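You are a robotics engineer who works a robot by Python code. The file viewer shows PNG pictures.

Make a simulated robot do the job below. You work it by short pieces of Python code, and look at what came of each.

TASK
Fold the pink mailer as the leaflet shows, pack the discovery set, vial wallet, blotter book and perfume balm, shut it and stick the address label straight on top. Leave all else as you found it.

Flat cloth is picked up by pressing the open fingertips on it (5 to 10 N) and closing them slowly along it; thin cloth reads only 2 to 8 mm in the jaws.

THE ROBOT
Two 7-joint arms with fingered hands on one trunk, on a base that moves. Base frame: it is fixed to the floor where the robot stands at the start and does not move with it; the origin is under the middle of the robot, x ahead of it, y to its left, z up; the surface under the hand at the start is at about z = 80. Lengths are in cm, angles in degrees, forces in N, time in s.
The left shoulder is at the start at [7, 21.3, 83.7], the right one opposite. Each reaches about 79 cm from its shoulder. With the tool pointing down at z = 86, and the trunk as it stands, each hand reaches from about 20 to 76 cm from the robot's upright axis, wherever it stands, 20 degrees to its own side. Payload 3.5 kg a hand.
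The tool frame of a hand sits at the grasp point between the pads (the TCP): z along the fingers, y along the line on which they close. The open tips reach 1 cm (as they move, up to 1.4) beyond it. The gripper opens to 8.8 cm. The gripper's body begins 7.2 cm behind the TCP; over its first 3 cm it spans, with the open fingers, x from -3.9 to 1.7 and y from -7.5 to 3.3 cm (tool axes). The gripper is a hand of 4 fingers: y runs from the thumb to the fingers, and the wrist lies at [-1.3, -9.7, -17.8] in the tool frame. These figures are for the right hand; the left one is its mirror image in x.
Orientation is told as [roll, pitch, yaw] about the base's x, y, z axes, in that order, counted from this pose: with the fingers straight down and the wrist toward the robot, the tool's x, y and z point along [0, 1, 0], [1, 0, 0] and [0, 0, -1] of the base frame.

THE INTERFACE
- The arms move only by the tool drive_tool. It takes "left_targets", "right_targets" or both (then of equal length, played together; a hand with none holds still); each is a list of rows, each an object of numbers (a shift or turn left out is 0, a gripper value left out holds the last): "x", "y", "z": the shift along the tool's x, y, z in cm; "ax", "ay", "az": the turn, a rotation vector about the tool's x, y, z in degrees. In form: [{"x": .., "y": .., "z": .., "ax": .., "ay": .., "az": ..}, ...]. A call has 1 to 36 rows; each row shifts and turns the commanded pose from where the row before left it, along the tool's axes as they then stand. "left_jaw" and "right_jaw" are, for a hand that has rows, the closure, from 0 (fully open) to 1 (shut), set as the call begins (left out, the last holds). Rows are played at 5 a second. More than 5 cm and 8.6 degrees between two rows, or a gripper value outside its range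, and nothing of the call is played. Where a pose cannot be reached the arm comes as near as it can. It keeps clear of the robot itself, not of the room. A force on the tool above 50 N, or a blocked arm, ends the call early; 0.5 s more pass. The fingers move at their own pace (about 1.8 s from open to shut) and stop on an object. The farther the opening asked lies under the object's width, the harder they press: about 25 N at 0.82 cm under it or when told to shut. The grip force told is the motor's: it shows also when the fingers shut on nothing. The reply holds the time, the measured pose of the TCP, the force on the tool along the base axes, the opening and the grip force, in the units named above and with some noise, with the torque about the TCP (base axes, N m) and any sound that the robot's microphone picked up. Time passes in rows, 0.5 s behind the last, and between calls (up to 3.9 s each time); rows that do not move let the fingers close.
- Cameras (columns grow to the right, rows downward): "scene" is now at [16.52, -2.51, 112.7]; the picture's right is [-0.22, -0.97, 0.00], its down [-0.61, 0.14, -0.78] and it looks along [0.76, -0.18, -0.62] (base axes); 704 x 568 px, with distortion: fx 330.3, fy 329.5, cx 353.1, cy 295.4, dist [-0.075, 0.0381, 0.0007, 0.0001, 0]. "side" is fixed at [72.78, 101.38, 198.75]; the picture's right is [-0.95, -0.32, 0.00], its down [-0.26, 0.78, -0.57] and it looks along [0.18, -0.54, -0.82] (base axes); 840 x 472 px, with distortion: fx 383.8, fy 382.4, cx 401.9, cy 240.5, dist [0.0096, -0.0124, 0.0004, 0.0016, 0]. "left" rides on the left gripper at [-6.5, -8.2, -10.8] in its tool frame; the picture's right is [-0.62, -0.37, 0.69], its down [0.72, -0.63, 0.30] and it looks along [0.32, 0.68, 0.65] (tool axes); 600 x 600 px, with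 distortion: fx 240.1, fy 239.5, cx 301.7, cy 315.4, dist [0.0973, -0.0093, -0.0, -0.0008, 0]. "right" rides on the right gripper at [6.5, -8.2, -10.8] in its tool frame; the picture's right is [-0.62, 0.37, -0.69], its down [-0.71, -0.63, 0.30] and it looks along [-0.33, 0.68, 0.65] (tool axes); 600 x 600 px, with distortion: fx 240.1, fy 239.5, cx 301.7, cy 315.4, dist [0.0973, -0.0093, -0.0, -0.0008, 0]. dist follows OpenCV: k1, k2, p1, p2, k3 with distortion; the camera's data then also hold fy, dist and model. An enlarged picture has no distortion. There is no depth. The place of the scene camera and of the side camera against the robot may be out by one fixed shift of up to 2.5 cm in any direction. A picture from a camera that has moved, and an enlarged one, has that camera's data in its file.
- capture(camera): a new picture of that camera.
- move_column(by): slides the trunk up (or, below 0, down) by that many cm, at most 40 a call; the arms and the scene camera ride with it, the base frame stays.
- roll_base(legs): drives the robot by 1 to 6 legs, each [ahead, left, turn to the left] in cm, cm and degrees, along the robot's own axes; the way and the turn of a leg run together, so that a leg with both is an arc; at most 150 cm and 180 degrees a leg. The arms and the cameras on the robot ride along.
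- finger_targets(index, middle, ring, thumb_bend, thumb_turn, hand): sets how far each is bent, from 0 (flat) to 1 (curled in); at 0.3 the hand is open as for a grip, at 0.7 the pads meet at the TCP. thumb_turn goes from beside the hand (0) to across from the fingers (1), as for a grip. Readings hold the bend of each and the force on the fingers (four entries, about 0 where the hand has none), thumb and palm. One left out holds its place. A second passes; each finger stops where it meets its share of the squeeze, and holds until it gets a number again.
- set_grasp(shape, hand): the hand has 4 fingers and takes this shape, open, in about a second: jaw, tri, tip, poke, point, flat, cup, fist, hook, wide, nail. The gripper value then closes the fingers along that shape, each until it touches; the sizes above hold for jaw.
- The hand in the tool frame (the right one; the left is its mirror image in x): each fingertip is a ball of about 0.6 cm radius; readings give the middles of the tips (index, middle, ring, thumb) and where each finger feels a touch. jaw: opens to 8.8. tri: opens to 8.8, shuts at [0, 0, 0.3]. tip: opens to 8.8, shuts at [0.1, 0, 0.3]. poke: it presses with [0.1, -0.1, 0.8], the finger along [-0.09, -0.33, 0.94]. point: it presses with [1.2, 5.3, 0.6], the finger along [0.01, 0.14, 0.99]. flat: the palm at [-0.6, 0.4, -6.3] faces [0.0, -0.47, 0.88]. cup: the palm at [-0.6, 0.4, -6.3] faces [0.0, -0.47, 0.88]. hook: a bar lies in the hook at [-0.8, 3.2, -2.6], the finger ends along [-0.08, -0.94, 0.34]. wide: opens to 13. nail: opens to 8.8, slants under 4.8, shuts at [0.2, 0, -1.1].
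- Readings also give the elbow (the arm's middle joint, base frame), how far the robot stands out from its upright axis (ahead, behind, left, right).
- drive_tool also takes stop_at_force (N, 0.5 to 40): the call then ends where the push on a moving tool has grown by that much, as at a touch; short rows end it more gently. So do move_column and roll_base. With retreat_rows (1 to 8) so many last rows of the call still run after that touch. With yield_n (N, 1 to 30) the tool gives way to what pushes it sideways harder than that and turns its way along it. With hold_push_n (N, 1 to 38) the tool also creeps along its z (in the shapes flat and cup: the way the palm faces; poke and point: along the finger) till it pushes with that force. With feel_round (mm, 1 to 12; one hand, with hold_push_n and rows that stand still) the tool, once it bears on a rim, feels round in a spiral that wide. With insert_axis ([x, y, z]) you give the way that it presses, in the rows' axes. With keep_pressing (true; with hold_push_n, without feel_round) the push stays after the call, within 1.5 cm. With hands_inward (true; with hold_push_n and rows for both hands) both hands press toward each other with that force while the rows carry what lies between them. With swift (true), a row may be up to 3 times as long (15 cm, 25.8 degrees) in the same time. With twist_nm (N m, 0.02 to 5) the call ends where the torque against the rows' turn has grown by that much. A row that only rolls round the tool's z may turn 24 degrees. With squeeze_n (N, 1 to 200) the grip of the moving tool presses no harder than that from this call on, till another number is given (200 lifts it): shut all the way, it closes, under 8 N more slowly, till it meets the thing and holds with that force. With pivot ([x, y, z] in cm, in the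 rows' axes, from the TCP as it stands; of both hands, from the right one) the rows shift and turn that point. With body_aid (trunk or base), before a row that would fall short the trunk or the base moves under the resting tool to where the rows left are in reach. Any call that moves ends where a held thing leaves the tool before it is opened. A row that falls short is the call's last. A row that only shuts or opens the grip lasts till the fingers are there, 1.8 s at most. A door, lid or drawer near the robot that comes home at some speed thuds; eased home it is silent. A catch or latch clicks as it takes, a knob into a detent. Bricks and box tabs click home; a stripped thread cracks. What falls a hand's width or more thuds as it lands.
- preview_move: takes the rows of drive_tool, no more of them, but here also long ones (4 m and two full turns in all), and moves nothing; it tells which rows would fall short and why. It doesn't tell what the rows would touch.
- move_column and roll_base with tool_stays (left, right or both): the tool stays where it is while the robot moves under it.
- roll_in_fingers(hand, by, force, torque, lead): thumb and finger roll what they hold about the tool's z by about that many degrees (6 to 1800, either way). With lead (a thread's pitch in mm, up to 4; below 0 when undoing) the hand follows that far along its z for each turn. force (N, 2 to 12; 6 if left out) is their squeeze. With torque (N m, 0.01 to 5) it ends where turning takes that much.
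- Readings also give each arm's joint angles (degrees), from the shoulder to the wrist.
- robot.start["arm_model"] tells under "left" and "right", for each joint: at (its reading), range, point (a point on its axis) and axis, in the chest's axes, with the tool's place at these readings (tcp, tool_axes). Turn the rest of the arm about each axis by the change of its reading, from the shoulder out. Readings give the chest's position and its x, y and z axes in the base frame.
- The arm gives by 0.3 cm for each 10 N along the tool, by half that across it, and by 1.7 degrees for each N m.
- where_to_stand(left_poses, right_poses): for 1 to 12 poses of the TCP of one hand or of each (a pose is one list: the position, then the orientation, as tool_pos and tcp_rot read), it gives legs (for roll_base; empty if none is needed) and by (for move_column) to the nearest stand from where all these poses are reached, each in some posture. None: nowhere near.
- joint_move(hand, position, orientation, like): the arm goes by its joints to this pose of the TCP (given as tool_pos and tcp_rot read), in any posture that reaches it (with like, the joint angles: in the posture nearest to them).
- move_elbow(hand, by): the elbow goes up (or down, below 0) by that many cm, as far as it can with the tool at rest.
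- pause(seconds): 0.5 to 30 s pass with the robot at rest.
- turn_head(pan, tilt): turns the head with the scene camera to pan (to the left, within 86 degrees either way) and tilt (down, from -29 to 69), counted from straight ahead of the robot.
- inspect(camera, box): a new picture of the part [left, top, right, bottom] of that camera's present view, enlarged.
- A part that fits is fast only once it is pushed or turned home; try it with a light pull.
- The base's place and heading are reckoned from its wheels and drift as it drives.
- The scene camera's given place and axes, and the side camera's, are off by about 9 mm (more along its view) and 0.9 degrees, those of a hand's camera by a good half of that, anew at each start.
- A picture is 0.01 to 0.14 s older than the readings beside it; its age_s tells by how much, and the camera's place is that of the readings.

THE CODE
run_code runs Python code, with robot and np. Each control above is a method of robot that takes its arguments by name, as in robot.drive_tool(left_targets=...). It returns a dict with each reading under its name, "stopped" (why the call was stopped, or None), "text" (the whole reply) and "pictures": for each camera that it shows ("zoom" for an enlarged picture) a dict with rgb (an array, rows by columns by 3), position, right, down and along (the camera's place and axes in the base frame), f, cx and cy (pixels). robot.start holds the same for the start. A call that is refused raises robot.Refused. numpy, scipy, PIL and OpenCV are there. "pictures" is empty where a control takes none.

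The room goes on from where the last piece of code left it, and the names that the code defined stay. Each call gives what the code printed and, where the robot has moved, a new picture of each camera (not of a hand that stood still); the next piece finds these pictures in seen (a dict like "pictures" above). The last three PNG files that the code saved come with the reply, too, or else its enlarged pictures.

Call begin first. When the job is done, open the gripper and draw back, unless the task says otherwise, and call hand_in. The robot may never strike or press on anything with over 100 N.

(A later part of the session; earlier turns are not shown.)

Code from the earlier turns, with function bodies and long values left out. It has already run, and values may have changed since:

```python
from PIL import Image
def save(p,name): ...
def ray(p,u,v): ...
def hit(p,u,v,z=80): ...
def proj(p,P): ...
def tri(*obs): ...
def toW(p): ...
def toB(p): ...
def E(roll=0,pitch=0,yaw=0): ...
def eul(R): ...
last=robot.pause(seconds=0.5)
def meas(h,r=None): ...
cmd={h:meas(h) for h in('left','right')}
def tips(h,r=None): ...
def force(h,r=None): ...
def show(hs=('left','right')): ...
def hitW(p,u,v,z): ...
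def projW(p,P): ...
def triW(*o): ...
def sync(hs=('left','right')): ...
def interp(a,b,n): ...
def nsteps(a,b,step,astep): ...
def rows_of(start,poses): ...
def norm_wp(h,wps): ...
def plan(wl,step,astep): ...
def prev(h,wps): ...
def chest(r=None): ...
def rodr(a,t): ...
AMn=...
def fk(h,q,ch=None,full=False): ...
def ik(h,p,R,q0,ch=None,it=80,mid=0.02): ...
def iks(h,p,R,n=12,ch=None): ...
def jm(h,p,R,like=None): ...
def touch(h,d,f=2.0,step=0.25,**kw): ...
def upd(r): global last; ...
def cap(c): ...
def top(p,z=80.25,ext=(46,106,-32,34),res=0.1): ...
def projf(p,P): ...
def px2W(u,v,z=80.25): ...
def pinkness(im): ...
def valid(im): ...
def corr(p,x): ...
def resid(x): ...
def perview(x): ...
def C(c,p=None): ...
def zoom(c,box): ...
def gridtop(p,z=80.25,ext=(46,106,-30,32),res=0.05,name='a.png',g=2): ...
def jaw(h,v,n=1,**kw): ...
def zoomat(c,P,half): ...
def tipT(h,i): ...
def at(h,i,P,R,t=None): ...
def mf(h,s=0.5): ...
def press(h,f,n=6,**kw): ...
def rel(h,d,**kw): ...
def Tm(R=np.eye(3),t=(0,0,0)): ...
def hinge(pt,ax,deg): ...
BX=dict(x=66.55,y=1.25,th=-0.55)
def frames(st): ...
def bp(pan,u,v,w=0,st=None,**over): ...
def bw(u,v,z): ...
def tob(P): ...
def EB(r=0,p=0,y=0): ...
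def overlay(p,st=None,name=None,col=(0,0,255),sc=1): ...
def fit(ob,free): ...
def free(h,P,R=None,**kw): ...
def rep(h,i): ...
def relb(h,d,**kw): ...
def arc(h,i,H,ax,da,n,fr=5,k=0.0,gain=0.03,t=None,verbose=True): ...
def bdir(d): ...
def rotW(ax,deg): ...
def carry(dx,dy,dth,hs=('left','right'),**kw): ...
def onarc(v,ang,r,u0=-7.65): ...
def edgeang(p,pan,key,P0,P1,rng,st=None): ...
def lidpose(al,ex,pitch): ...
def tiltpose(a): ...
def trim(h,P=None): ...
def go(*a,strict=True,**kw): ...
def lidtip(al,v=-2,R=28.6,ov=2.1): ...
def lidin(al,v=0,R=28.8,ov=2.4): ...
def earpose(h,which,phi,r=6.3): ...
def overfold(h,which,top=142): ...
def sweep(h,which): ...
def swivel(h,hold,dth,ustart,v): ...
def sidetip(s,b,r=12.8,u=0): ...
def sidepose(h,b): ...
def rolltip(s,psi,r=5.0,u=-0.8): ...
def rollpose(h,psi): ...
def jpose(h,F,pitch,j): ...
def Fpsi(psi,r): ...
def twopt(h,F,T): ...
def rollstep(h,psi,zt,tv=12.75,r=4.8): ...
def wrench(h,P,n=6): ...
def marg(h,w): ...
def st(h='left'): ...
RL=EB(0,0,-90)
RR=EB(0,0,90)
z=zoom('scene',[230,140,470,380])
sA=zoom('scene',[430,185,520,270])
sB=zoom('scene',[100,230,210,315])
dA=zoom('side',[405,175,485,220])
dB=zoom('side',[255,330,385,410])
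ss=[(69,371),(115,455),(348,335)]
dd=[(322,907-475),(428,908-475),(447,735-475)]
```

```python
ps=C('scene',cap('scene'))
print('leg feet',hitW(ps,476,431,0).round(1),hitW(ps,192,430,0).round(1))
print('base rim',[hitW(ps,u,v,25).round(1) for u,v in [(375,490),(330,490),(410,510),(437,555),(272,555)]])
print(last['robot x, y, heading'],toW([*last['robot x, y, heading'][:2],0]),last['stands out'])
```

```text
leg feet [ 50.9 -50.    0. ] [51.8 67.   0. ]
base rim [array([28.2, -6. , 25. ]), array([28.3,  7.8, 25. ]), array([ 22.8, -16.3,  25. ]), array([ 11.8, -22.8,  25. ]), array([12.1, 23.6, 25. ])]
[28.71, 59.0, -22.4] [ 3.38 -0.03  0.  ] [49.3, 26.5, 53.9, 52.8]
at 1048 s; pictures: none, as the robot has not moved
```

```python
def marg(h,w,dX=0,dY=0,dZ=0,q0=None):
    c=chest(); ch=(c[0]+[dX,dY,dZ],c[1])
    q0=np.array(last[h+'_joint angles']) if q0 is None else q0; q,e,pts=ik(h,np.array(w[0],float),w[1],q0,ch)
    rg=AMn[h]['rg']; return 'e %.2f m %.0f d %.1f q %s elb %s'%(e,np.min(np.minimum(q-rg[:,0],rg[:,1]-q)),np.linalg.norm(pts[5]-pts[1]),q.round(0),pts[3].round(0))
print(AMn['right']['rg'].T)
for dX,dY in ((14,0),(17,0),(17,-8),(17,6)):
    print(dX,dY)
    print('  set',marg('right',([89.3,-30.7,81.2],E(0,0,-53.2)),dX,dY))
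    print('  setup',marg('right',([89.3,-30.7,92],E(0,0,-53.2)),dX,dY))
    print('  place',marg('right',(bw(2,-4.3,81.4),E(0,0,0)),dX,dY))
    print('  placeup',marg('right',(bw(0,-4.3,92),E(0,0,0)),dX,dY))
```

```text
[[ -66.  -23. -147.    2.  -84. -115. -172.]
 [ 170.  147.  147.  144.   84.  115.  172.]]
14 0
  set e 0.24 m 9 d 59.2 q [ 81.  -0. -34.  11.  -0. -50.  65.] elb [ 54. -22. 106.]
  setup e 0.00 m 19 d 57.9 q [101.  -4. -17.  32.  20. -47.  40.] elb [ 54. -20. 116.]
  place e 0.00 m 24 d 34.8 q [111.   1.  48. 116.  58.  33.  22.] elb [ 53. -20. 122.]
  placeup e 0.00 m 16 d 30.3 q [131.   4.  55. 128.  59.  17.  28.] elb [ 48. -21. 131.]
17 0
  set e 0.00 m 22 d 56.6 q [ 94.  -1.   1.  37.  35. -28.  30.] elb [ 57. -20. 112.]
  setup e 0.00 m 24 d 54.9 q [109.   1.   8.  46.  43. -29.  20.] elb [ 57. -21. 120.]
  place e 0.00 m 20 d 32.5 q [112.  -3.  48. 122.  61.  34.  32.] elb [ 56. -17. 122.]
  placeup e 0.00 m 10 d 27.9 q [133.   1.  57. 134.  61.  17.  37.] elb [ 50. -19. 132.]
17 -8
  set e 0.00 m 12 d 56.8 q [ 92. -11.  -5.  35.  35. -34.  39.] elb [ 57. -23. 111.]
  setup e 0.00 m 14 d 55.1 q [108.  -9.   5.  44.  44. -36.  28.] elb [ 56. -24. 120.]
  place e 0.00 m 9 d 37.1 q [109. -14.  54. 109.  66.  26.  34.] elb [ 55. -19. 121.]
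  placeup e 0.00 m 12 d 33.1 q [131. -11.  63. 120.  64.  10.  39.] elb [ 50. -21. 131.]
17 6
  set e 0.00 m 28 d 57.2 q [ 93.   5.  -3.  35.  28. -28.  29.] elb [ 57. -18. 112.]
  setup e 0.00 m 30 d 55.5 q [108.   7.   6.  44.  39. -29.  16.] elb [ 57. -18. 120.]
  place e 0.00 m 15 d 30.0 q [114.   9.  41. 129.  55.  40.  23.] elb [ 56. -17. 123.]
  placeup e 0.00 m 3 d 24.9 q [136.  12.  50. 141.  57.  23.  30.] elb [ 50. -19. 133.]
at 1048 s; pictures: none, as the robot has not moved
```

```python
def rb():
    x,y,h=last['robot x, y, heading']; return np.r_[toW([x,y,0])[:2],h+22.5]
def base_to(X,Y,th=0,**kw):
    x,y,h=rb(); d=rotW([0,0,1],-h)@np.array([X-x,Y-y,0])
    upd(robot.roll_base(legs=[[float(d[0]),float(d[1]),float(th-h)]],**kw))
    if 'tool_stays' in kw and kw['tool_stays']!='both': sync('left' if kw['tool_stays']=='right' else 'right')
    elif 'tool_stays' not in kw: sync()
    print('robot',rb().round(2))
go(left=[(np.array([44,32,100.]),E(0,0,-60))],right=[(np.array([50,-30,100.]),E(0,0,30))],step=3,quiet=True)
base_to(20.5,0)
SET=np.array([89.3,-30.7,81.]); RS=E(0,0,-53.2)
go(right=[(np.array([78,-31,98.]),E(0,0,-15)),(SET+[0,0,11],RS)],step=2.5,astep=6); show(); print(last['right_joint angles'],toW(last['right_elbow']))
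pr=C('right',cap('right')); gridtop(pr,z=82,ext=(72,100,-44,-18),res=0.03,name='a.png',g=1)
```

```text
robot [21.    0.54  0.2 ]
left p [61.18 31.98 99.99] rpy [  0.1  -0.5 -60.5] F [ 0.3  1.2 -0.3] open 8.1 ff [0.0, 0.1, 0.1, 0.0, 0.0, 0.0]
right p [ 89.58 -30.86  91.99] rpy [  0.1   0.  -53.3] F [-0.2  0.6 -0.3] open 8.1 ff [0.0, 0.1, 0.1, 0.0, 0.0, 0.0]
[103.4, 6.8, 34.6, 34.4, 63.2, -14.0, -2.6] [ 57.01 -22.71 117.52]
at 1060 s; pictures: scene, right, left, side, a.png
```

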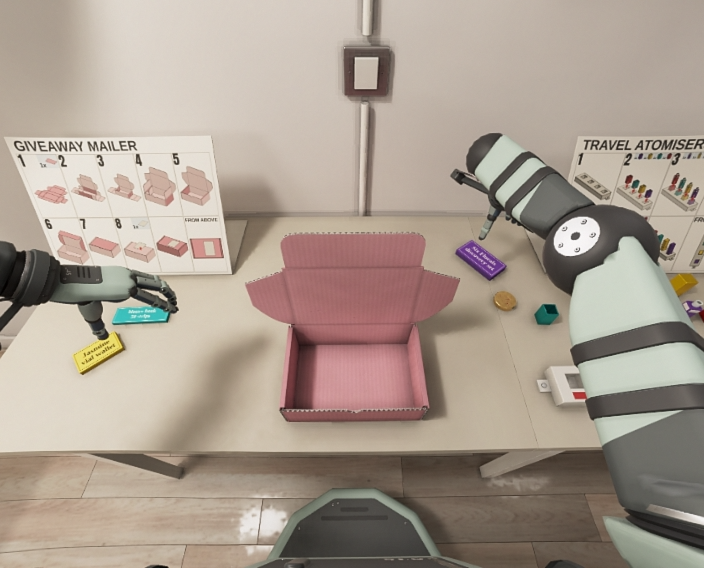

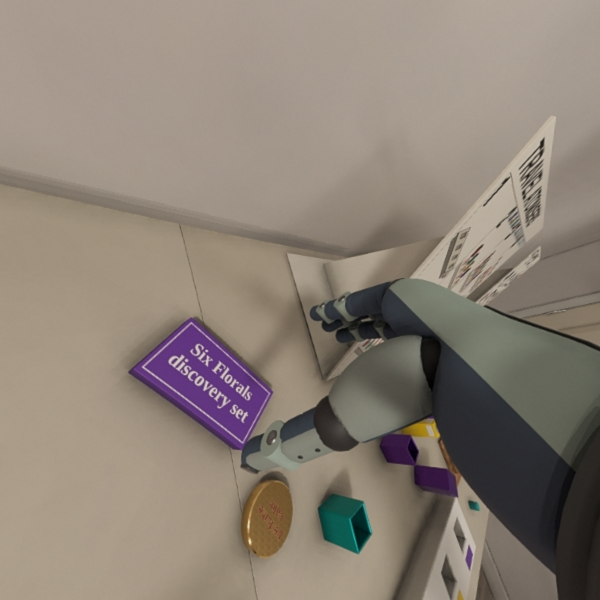

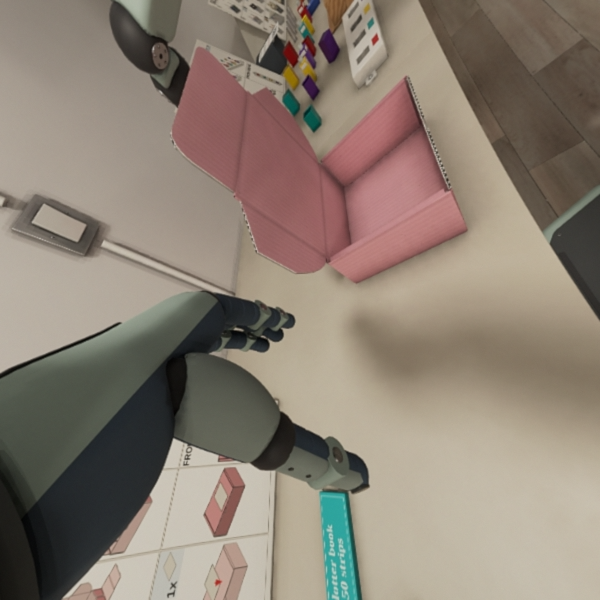

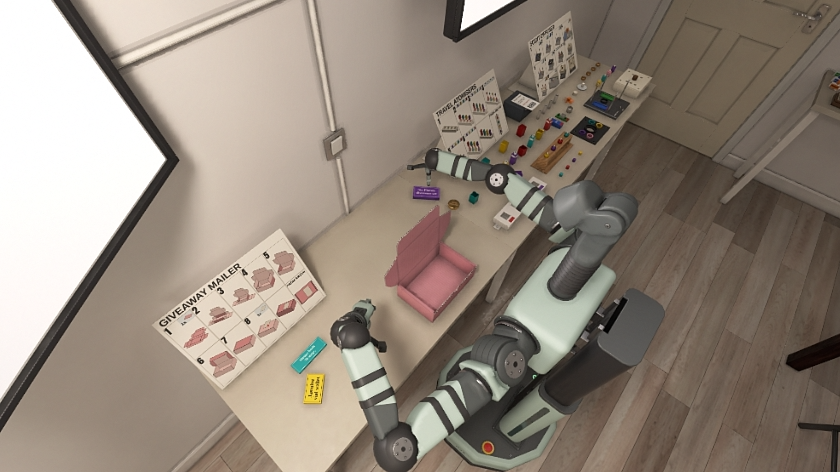

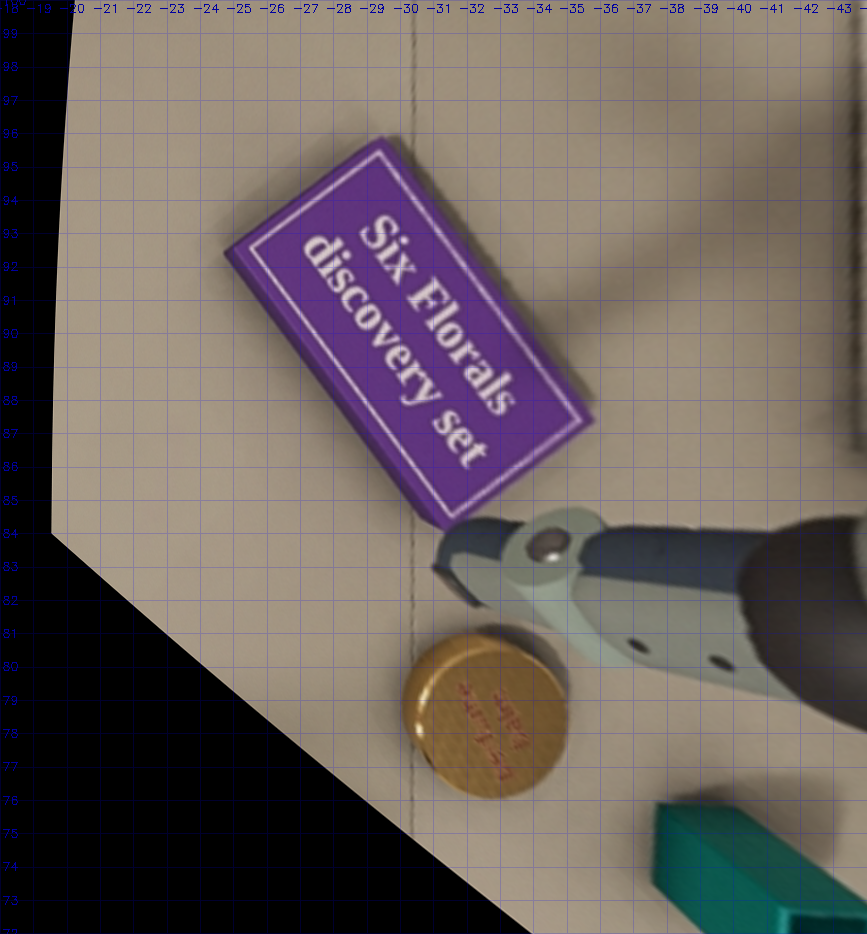

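```python
upd(robot.set_grasp(shape='tri',hand='right')); jaw('right',0.15,n=4)
SET=np.array([89.96,-30.4,81.45]); RS=E(0,0,-53)
sync('right')
go(right=[(SET+[0,0,4],RS)],step=1.5); 
r=go(right=[(SET,RS)],step=0.5,stop_at_force=3); show(('right',)); print([t.round(2) for t in tips('right')])
jaw('right',1,n=7,squeeze_n=12); show(('right',)); print([t.round(2) for t in tips('right')])
rel('right',[0,0,2],step=0.5); rel('right',[0,0,8],step=1.2); show(('right',))
```

```text
right p [ 89.62 -30.38  81.64] rpy [  0.    0.  -52.8] F [ 0.5  0.4 -0.7] open 7.58 ff [0.2, 0.0, 0.0, 0.0, 0.0, 0.0]
[array([ 92.56, -33.13,  81.19]), array([ 91.72, -34.22,  81.36]), array([ 87.65, -31.24,  86.33]), array([ 86.94, -26.88,  81.44])]
right p [ 89.61 -30.36  81.63] rpy [  0.    0.  -52.8] F [-0.1 -0.4  0. ] open 5.29 ff [6.1, 5.5, 0.1, 0.0, 11.7, 0.0]
[array([ 92.09, -32.54,  81.39]), array([ 90.99, -33.52,  81.38]), array([ 87.58, -31.29,  87.12]), array([ 87.5 , -27.83,  81.35])]
right p [ 89.77 -30.39  91.47] rpy [  0.    0.  -52.8] F [-0.6  0.2 -0.8] open 5.29 ff [6.2, 5.6, 0.0, 0.0, 11.8, 0.0]
at 1077 s; pictures: scene, right, side
```

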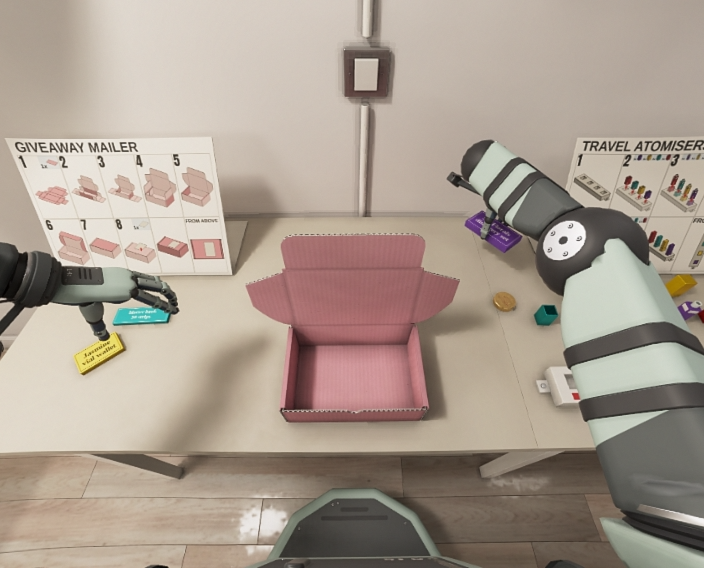

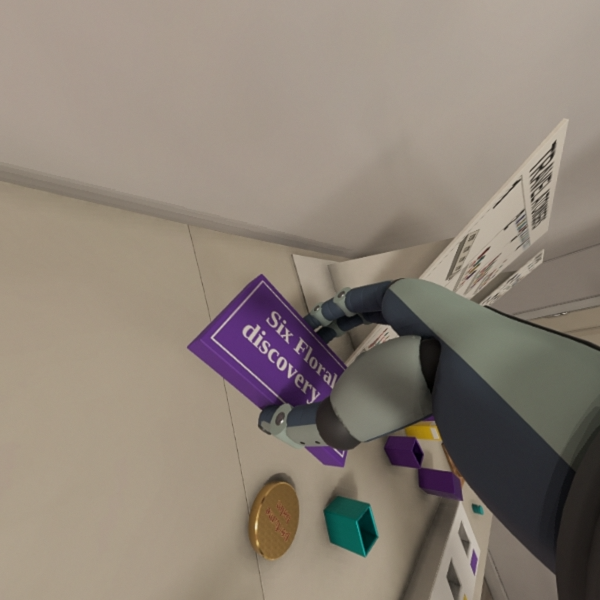

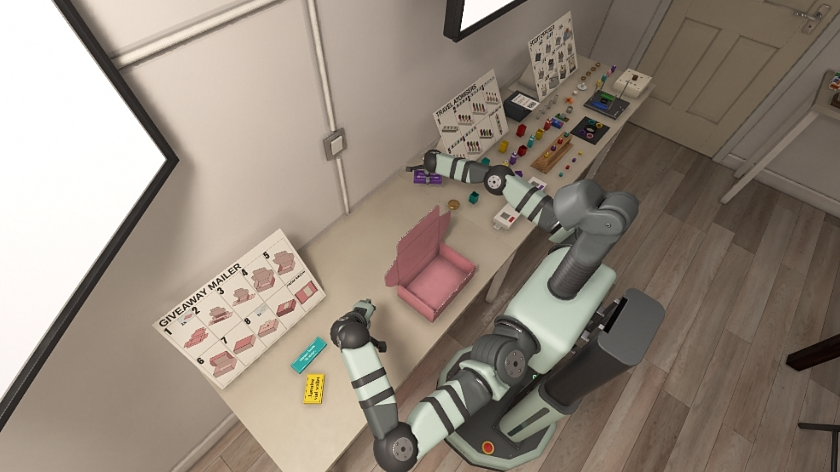

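```python
go(right=[(np.array([82,-31,93.]),E(0,0,-15)),(np.array([69,-29,93.]),E(0,0,0))],step=2,astep=5)
base_to(12,0)
go(right=[(np.array([60,-27,93.]),E(0,0,0)),(np.array([60.5,-12,93.]),E(0,0,0))],step=2); show(('right',))
z=zoom('scene',[230,170,470,400]); overlay(z,name='a.png',sc=1.5)
pr=C('right',cap('right')); overlay(pr,name='b.png',sc=1.5); pl=C('left',cap('left')); overlay(pl,name='c.png',sc=1.5);
```

```text
robot [12.19 -0.05 -0.2 ]
right p [ 60.47 -11.82  93.2 ] rpy [-0.2  0.2  0.1] F [ 0.   0.7 -0.4] open 5.23 ff [6.4, 5.0, 0.0, 0.1, 11.3, 0.0]
at 1092 s; pictures: scene, right, left, side, a.png, b.png, c.png
```

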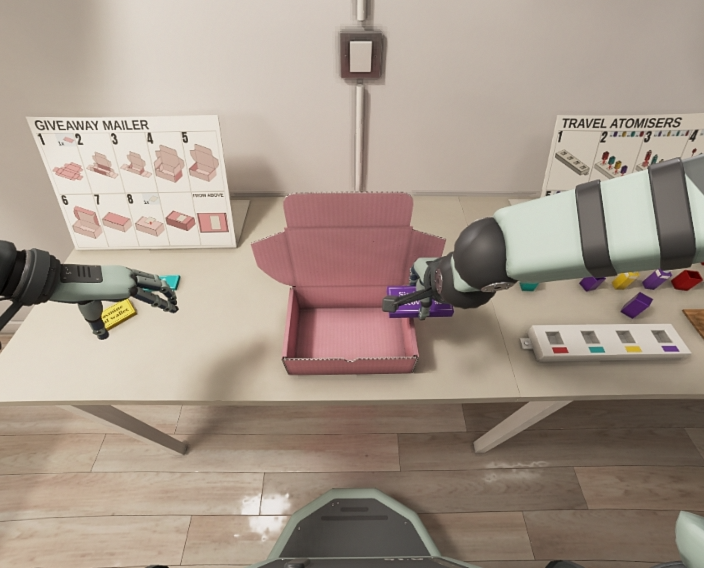

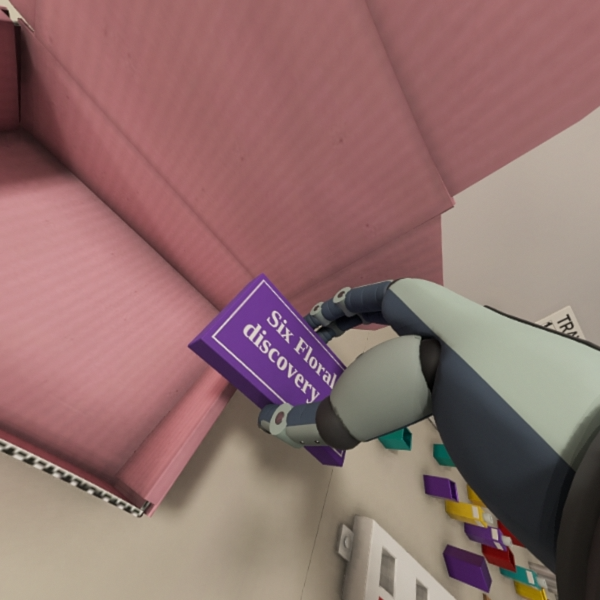

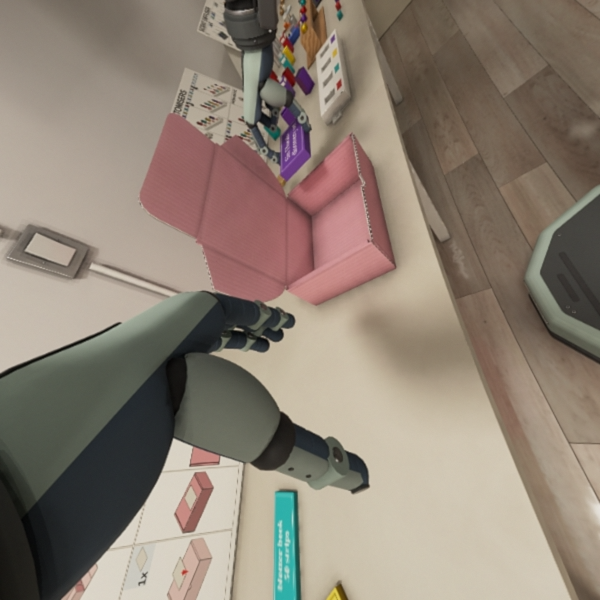

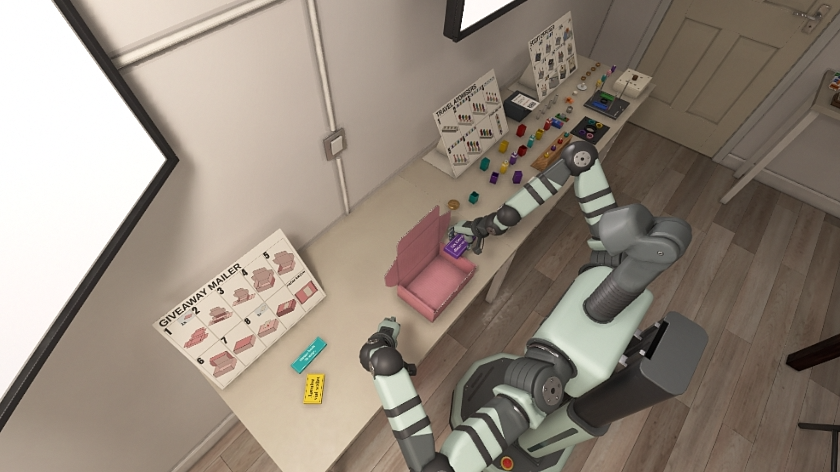

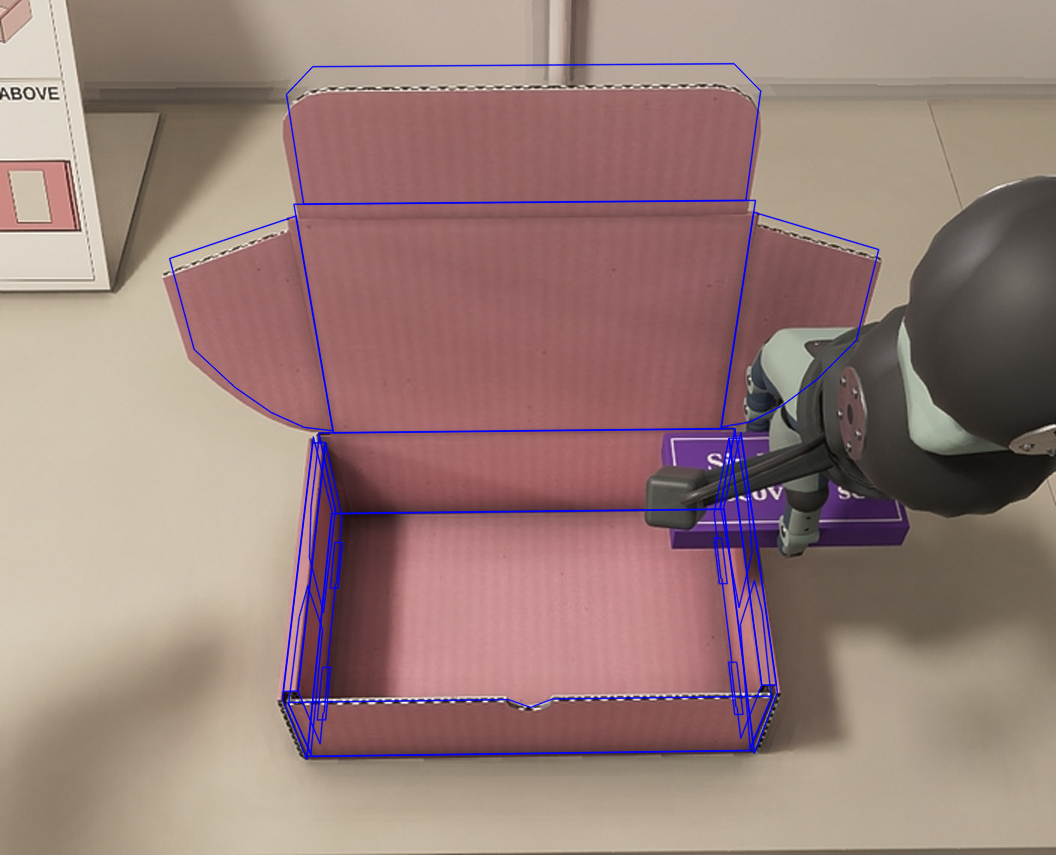

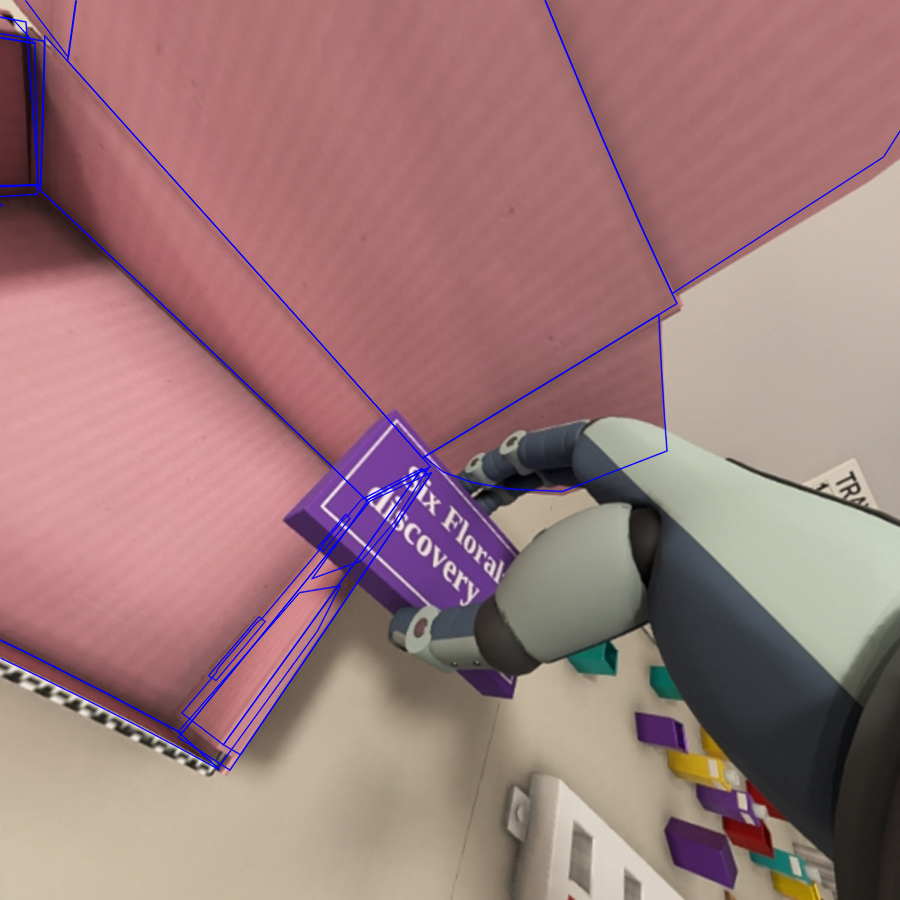

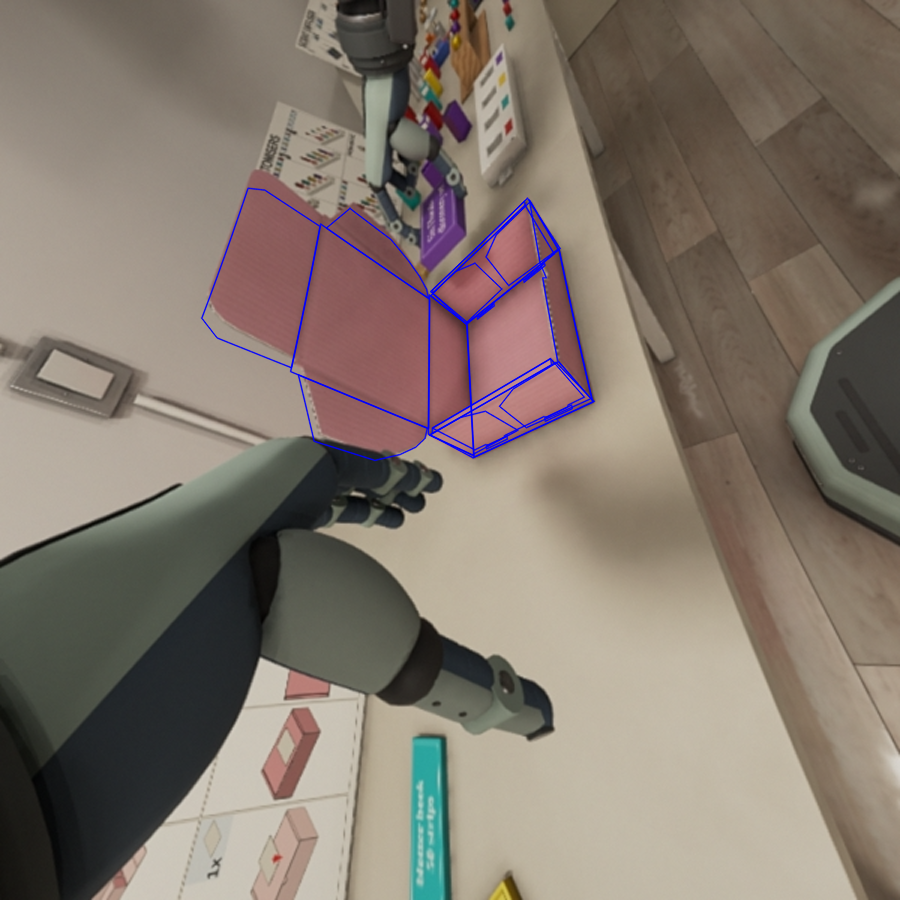

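```python
BX.update(lid=-2.3,x=59.95,y=0.55)
pm=meas('right')[0]; zt=pm[2]+0.4
A=np.array([hitW(z,u/1.5,v/1.5,zt) for u,v in [(663,434),(672,531),(908,527)]]); print((A-pm).round(2))
B=np.array([hitW(pr,u,v,zt) for u,v in [(263,274),(200,337),(347,451)]]); print((B-pm).round(2))
off=((A[0]+A[2])/2+(B[0]+B[2])/2)/2-pm; print(off)
Rp=EB(0,0,0); P=bw(1.9,-4.2,81.85)-[off[0],off[1],0]
go(right=[(P+[-0.7,0,11],Rp),(P+[-0.3,0,4],Rp)],step=1.2,stop_at_force=4); show(('right',))
go(right=[(P+[0,0,0.7],Rp)],step=0.6,stop_at_force=3); show(('right',))
pr=C('right',cap('right')); overlay(pr,name='b.png',sc=1.5); pl=zoom('left',[270,120,420,310]); save(pl,'c.png')
```

```text
[[ 2.75  5.65  0.4 ]
 [-2.88  5.65  0.4 ]
 [-2.8  -5.33  0.4 ]]
[[ 2.48  5.64  0.4 ]
 [-3.05  5.7   0.4 ]
 [-2.04 -5.26  0.4 ]]
[0.09 0.18 0.4 ]
right p [61.4  -3.46 85.97] rpy [-0.2  0.1  0.2] F [ 0.3  0.4 -0.3] open 5.14 ff [6.0, 5.9, 0.1, 0.0, 11.9, 0.0]
right p [61.76 -3.64 82.46] rpy [-0.2  0.1  0.1] F [-0.3 -0.  -0.3] open 5.2 ff [6.1, 5.6, 0.0, 0.0, 11.6, 0.1]
at 1105 s; pictures: scene, right, side, b.png, c.png
```

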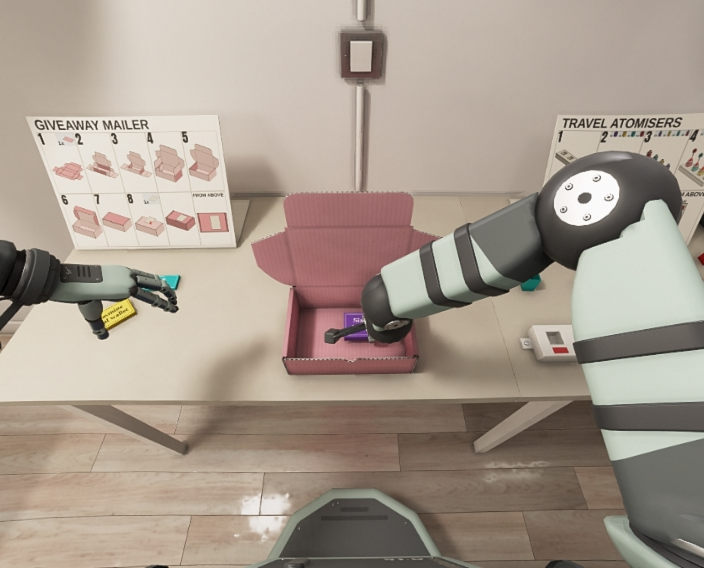

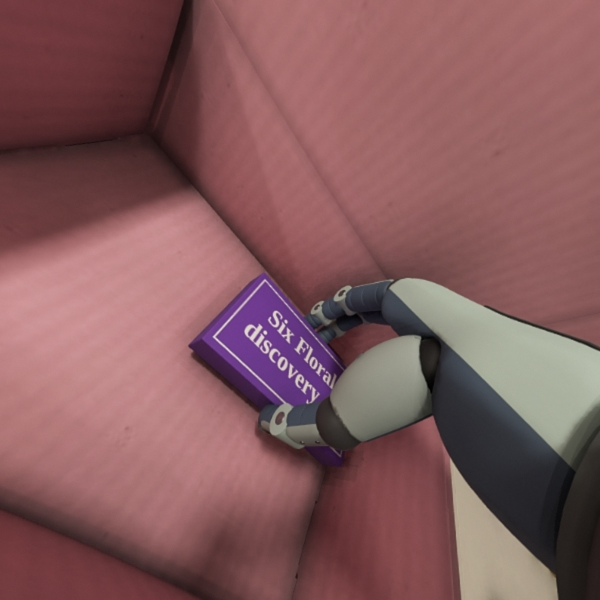

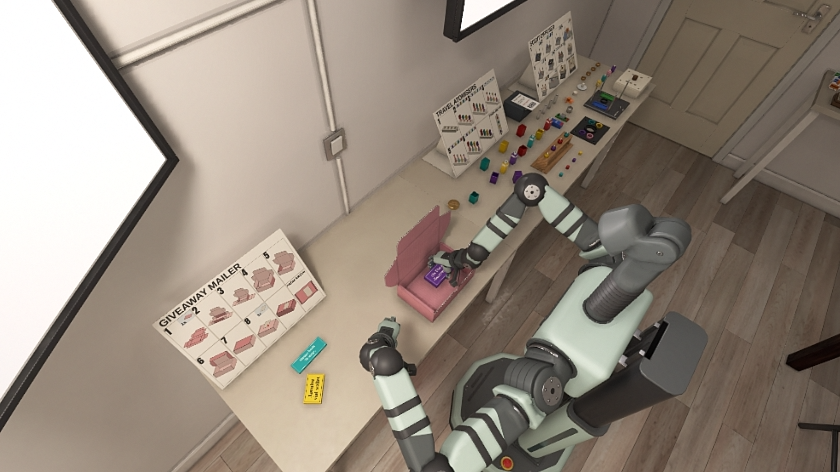

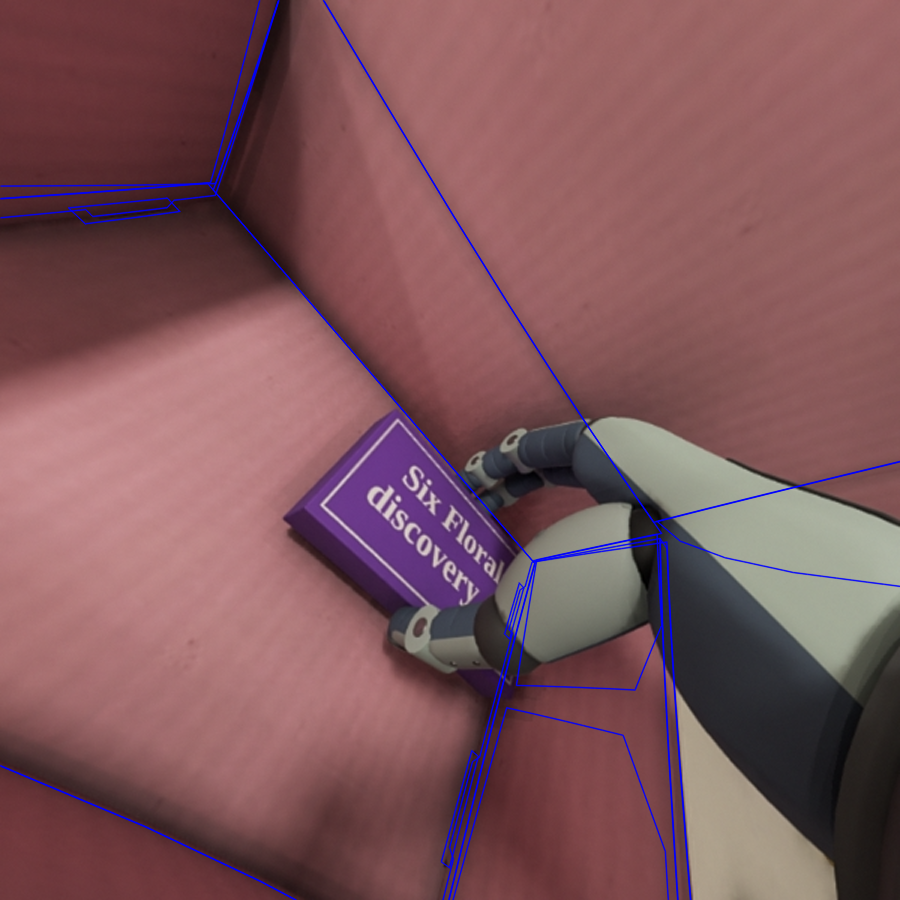

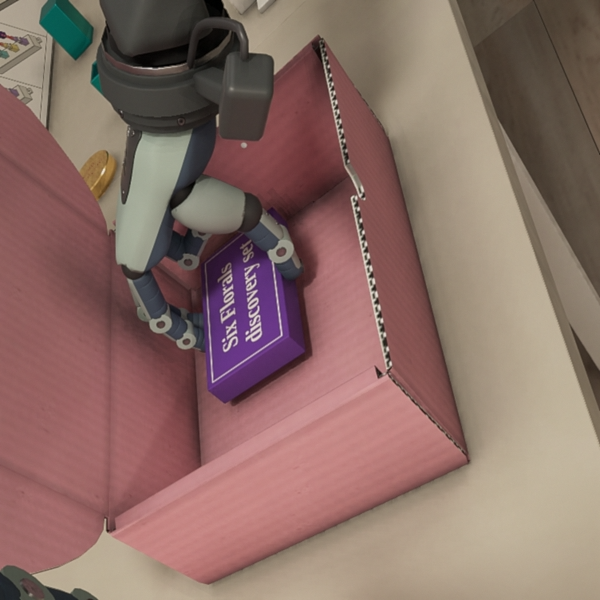

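```python
touch('right',[0,0,-1.0],f=1.5,step=0.2); show(('right',))
jaw('right',0.27,n=4); sync('right')
rel('right',[0,0,3.2],step=0.8,quiet=True)
go(right=[cmd['right'][0]+bdir([-4.5,0,0])+[0,0,0.5]],step=1.2,quiet=True)
jaw('right',0.95,n=7); print(last['right_fingertips'])
pr=C('right',cap('right')); gridtop(pr,z=82.2,ext=(51,70,-12,13),res=0.03,name='a.png',g=1)
```

```text
STOPPED: stopped in row 5 (right hand): the force on the tool changed by as much as was asked; the 
right p [61.78 -3.81 81.74] rpy [-0.2  0.2  0.1] F [-1.5 -0.9 -0.5] open 5.14 ff [6.6, 5.9, 0.0, 0.0, 12.6, 0.0]
[[0.7, 0.83, 0.38], [-0.76, 0.82, 0.35], [-2.04, -0.59, -4.6], [0.03, -0.93, 0.2]]
at 1119 s; pictures: scene, right, side, a.png
```

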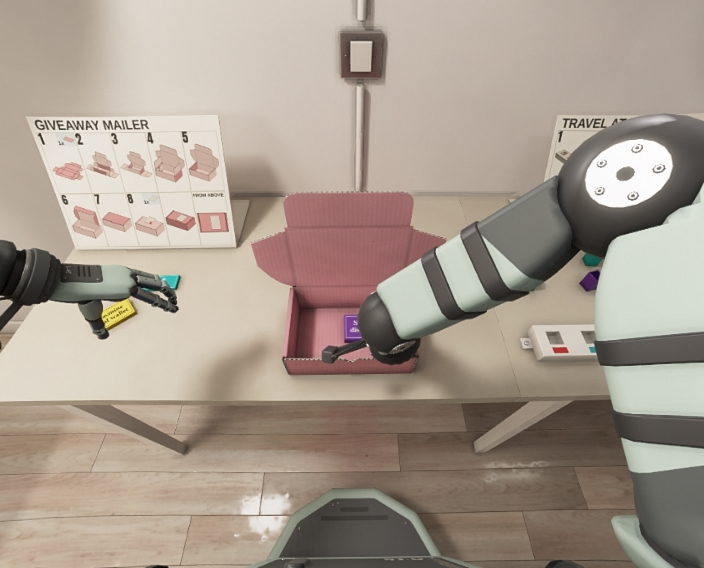

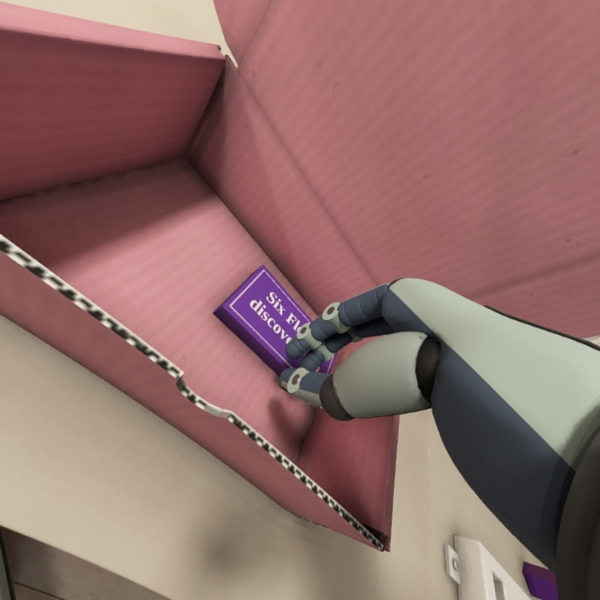

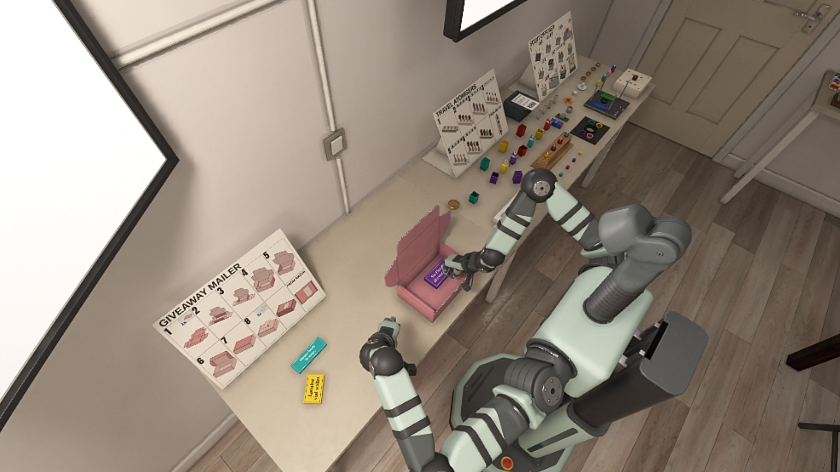

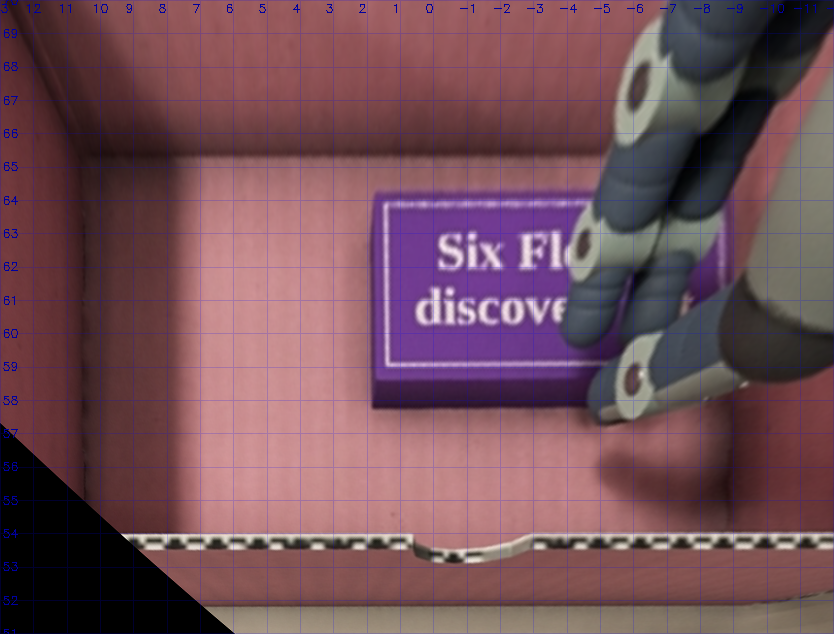

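```python
upd(robot.finger_targets(index=0.95,middle=0.95,hand='right')); upd(robot.pause(seconds=0.5)); print(last['right_fingertips'])
Rp=EB(0,0,0); t3=tipT('right',3)
go(right=[at('right',3,bw(-2.7,-4.2,84),Rp,t3),at('right',3,bw(-2.7,-4.2,81.3),Rp,t3)],step=0.6,stop_at_force=2.5); rep('right',3)
go(right=[at('right',3,bw(1.0,-4.2,81.3),Rp,t3)],step=0.3,stop_at_force=3); rep('right',3)
relb('right',[-1.2,0,0],step=0.6,quiet=True); rel('right',[0,0,5],step=1.2,quiet=True)
pr=C('right',cap('right')); gridtop(pr,z=82.2,ext=(51,70,-12,13),res=0.03,name='a.png',g=1)
```

```text
[[0.38, -0.44, -0.36], [-0.81, -1.27, -1.15], [-2.04, -0.59, -4.6], [0.06, -1.21, 0.3]]
F [-0.7 -0.5  1.6] tip [-2.84 -3.97 81.36] ff [0.0, 0.1, 0.1, 0.0, 0.0, 0.1] | other F [-0.5  0.4 -0.8]
F [-1.5  0.4  0.2] tip [ 0.63 -4.19 81.23] ff [0.0, 0.1, 0.0, 0.0, 0.0, 0.0] | other F [-0.5 -0.5 -0.4]
at 1133 s; pictures: scene, right, side, a.png
```

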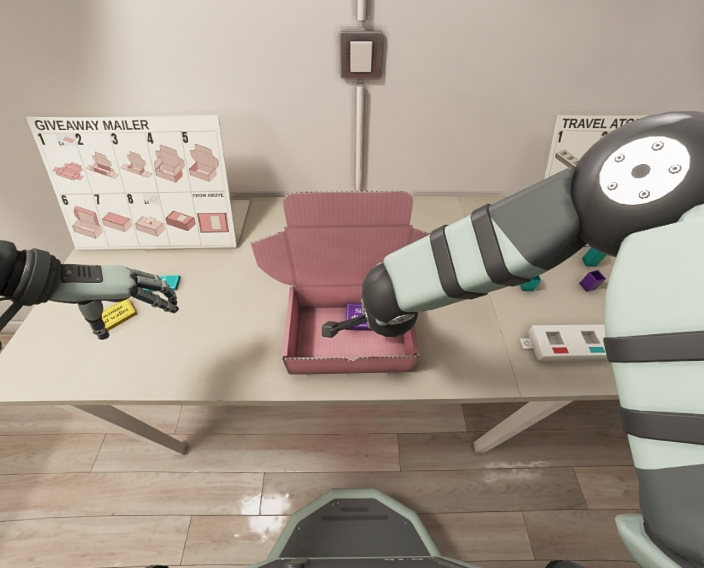

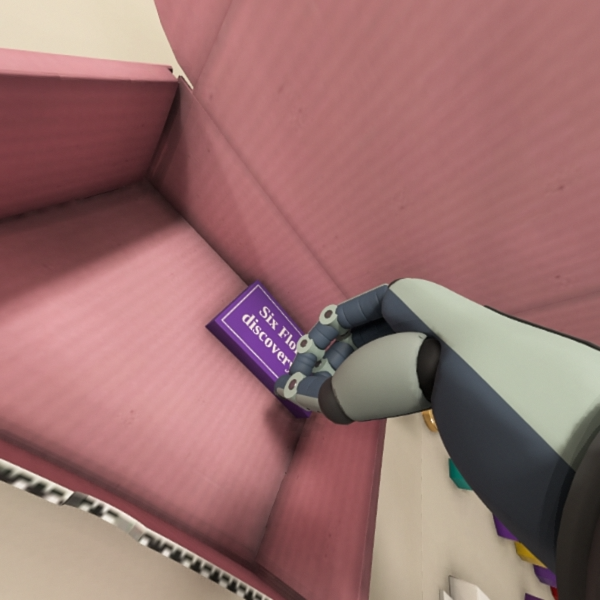

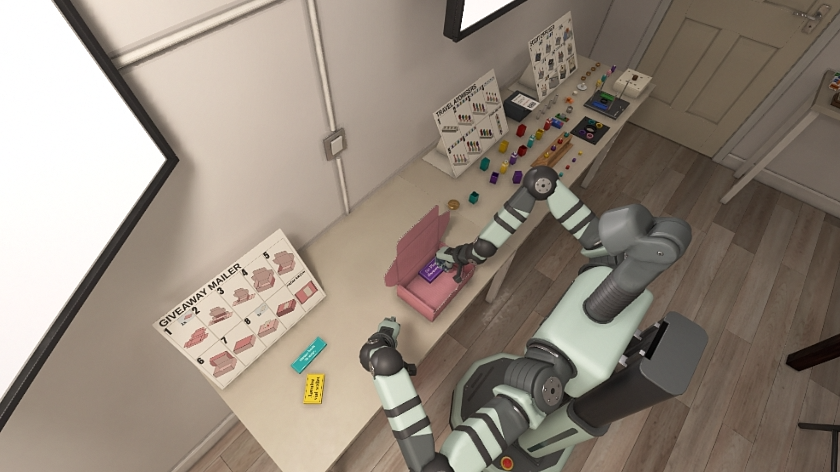

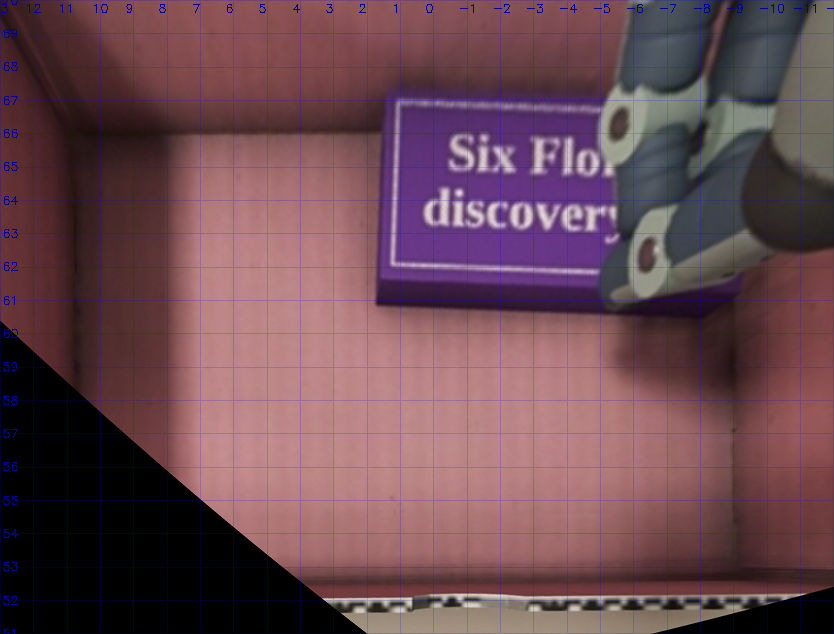

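```python
go(right=[cmd['right'][0]+[0,0,7],(np.array([57,-27,96.]),E(0,0,10))],step=2.5,quiet=True)
upd(robot.set_grasp(shape='tri',hand='right'))
WAL=np.array([65.5,52,81.]); RWl=E(0,0,40.3)
print(marg('left',(WAL,RWl)))
upd(robot.set_grasp(shape='tri',hand='left'))
go(left=[(np.array([62,44,95.]),E(0,0,0)),(WAL+[0,0,9],RWl)],left_jaw=0.2,step=2.5,astep=7); print(last['left_joint angles'])
pl=C('left',cap('left')); gridtop(pl,z=81.4,ext=(56,82,36,60),res=0.03,name='a.png',g=1)
```

```text
e 0.00 m 45 d 48.3 q [107.  62.  43.  78.  39.  18. -33.] elb [ 35.  46. 116.]
[115.3, 68.2, 56.1, 82.7, 58.2, 19.4, -38.7]
at 1145 s; pictures: scene, right, left, side, a.png
```

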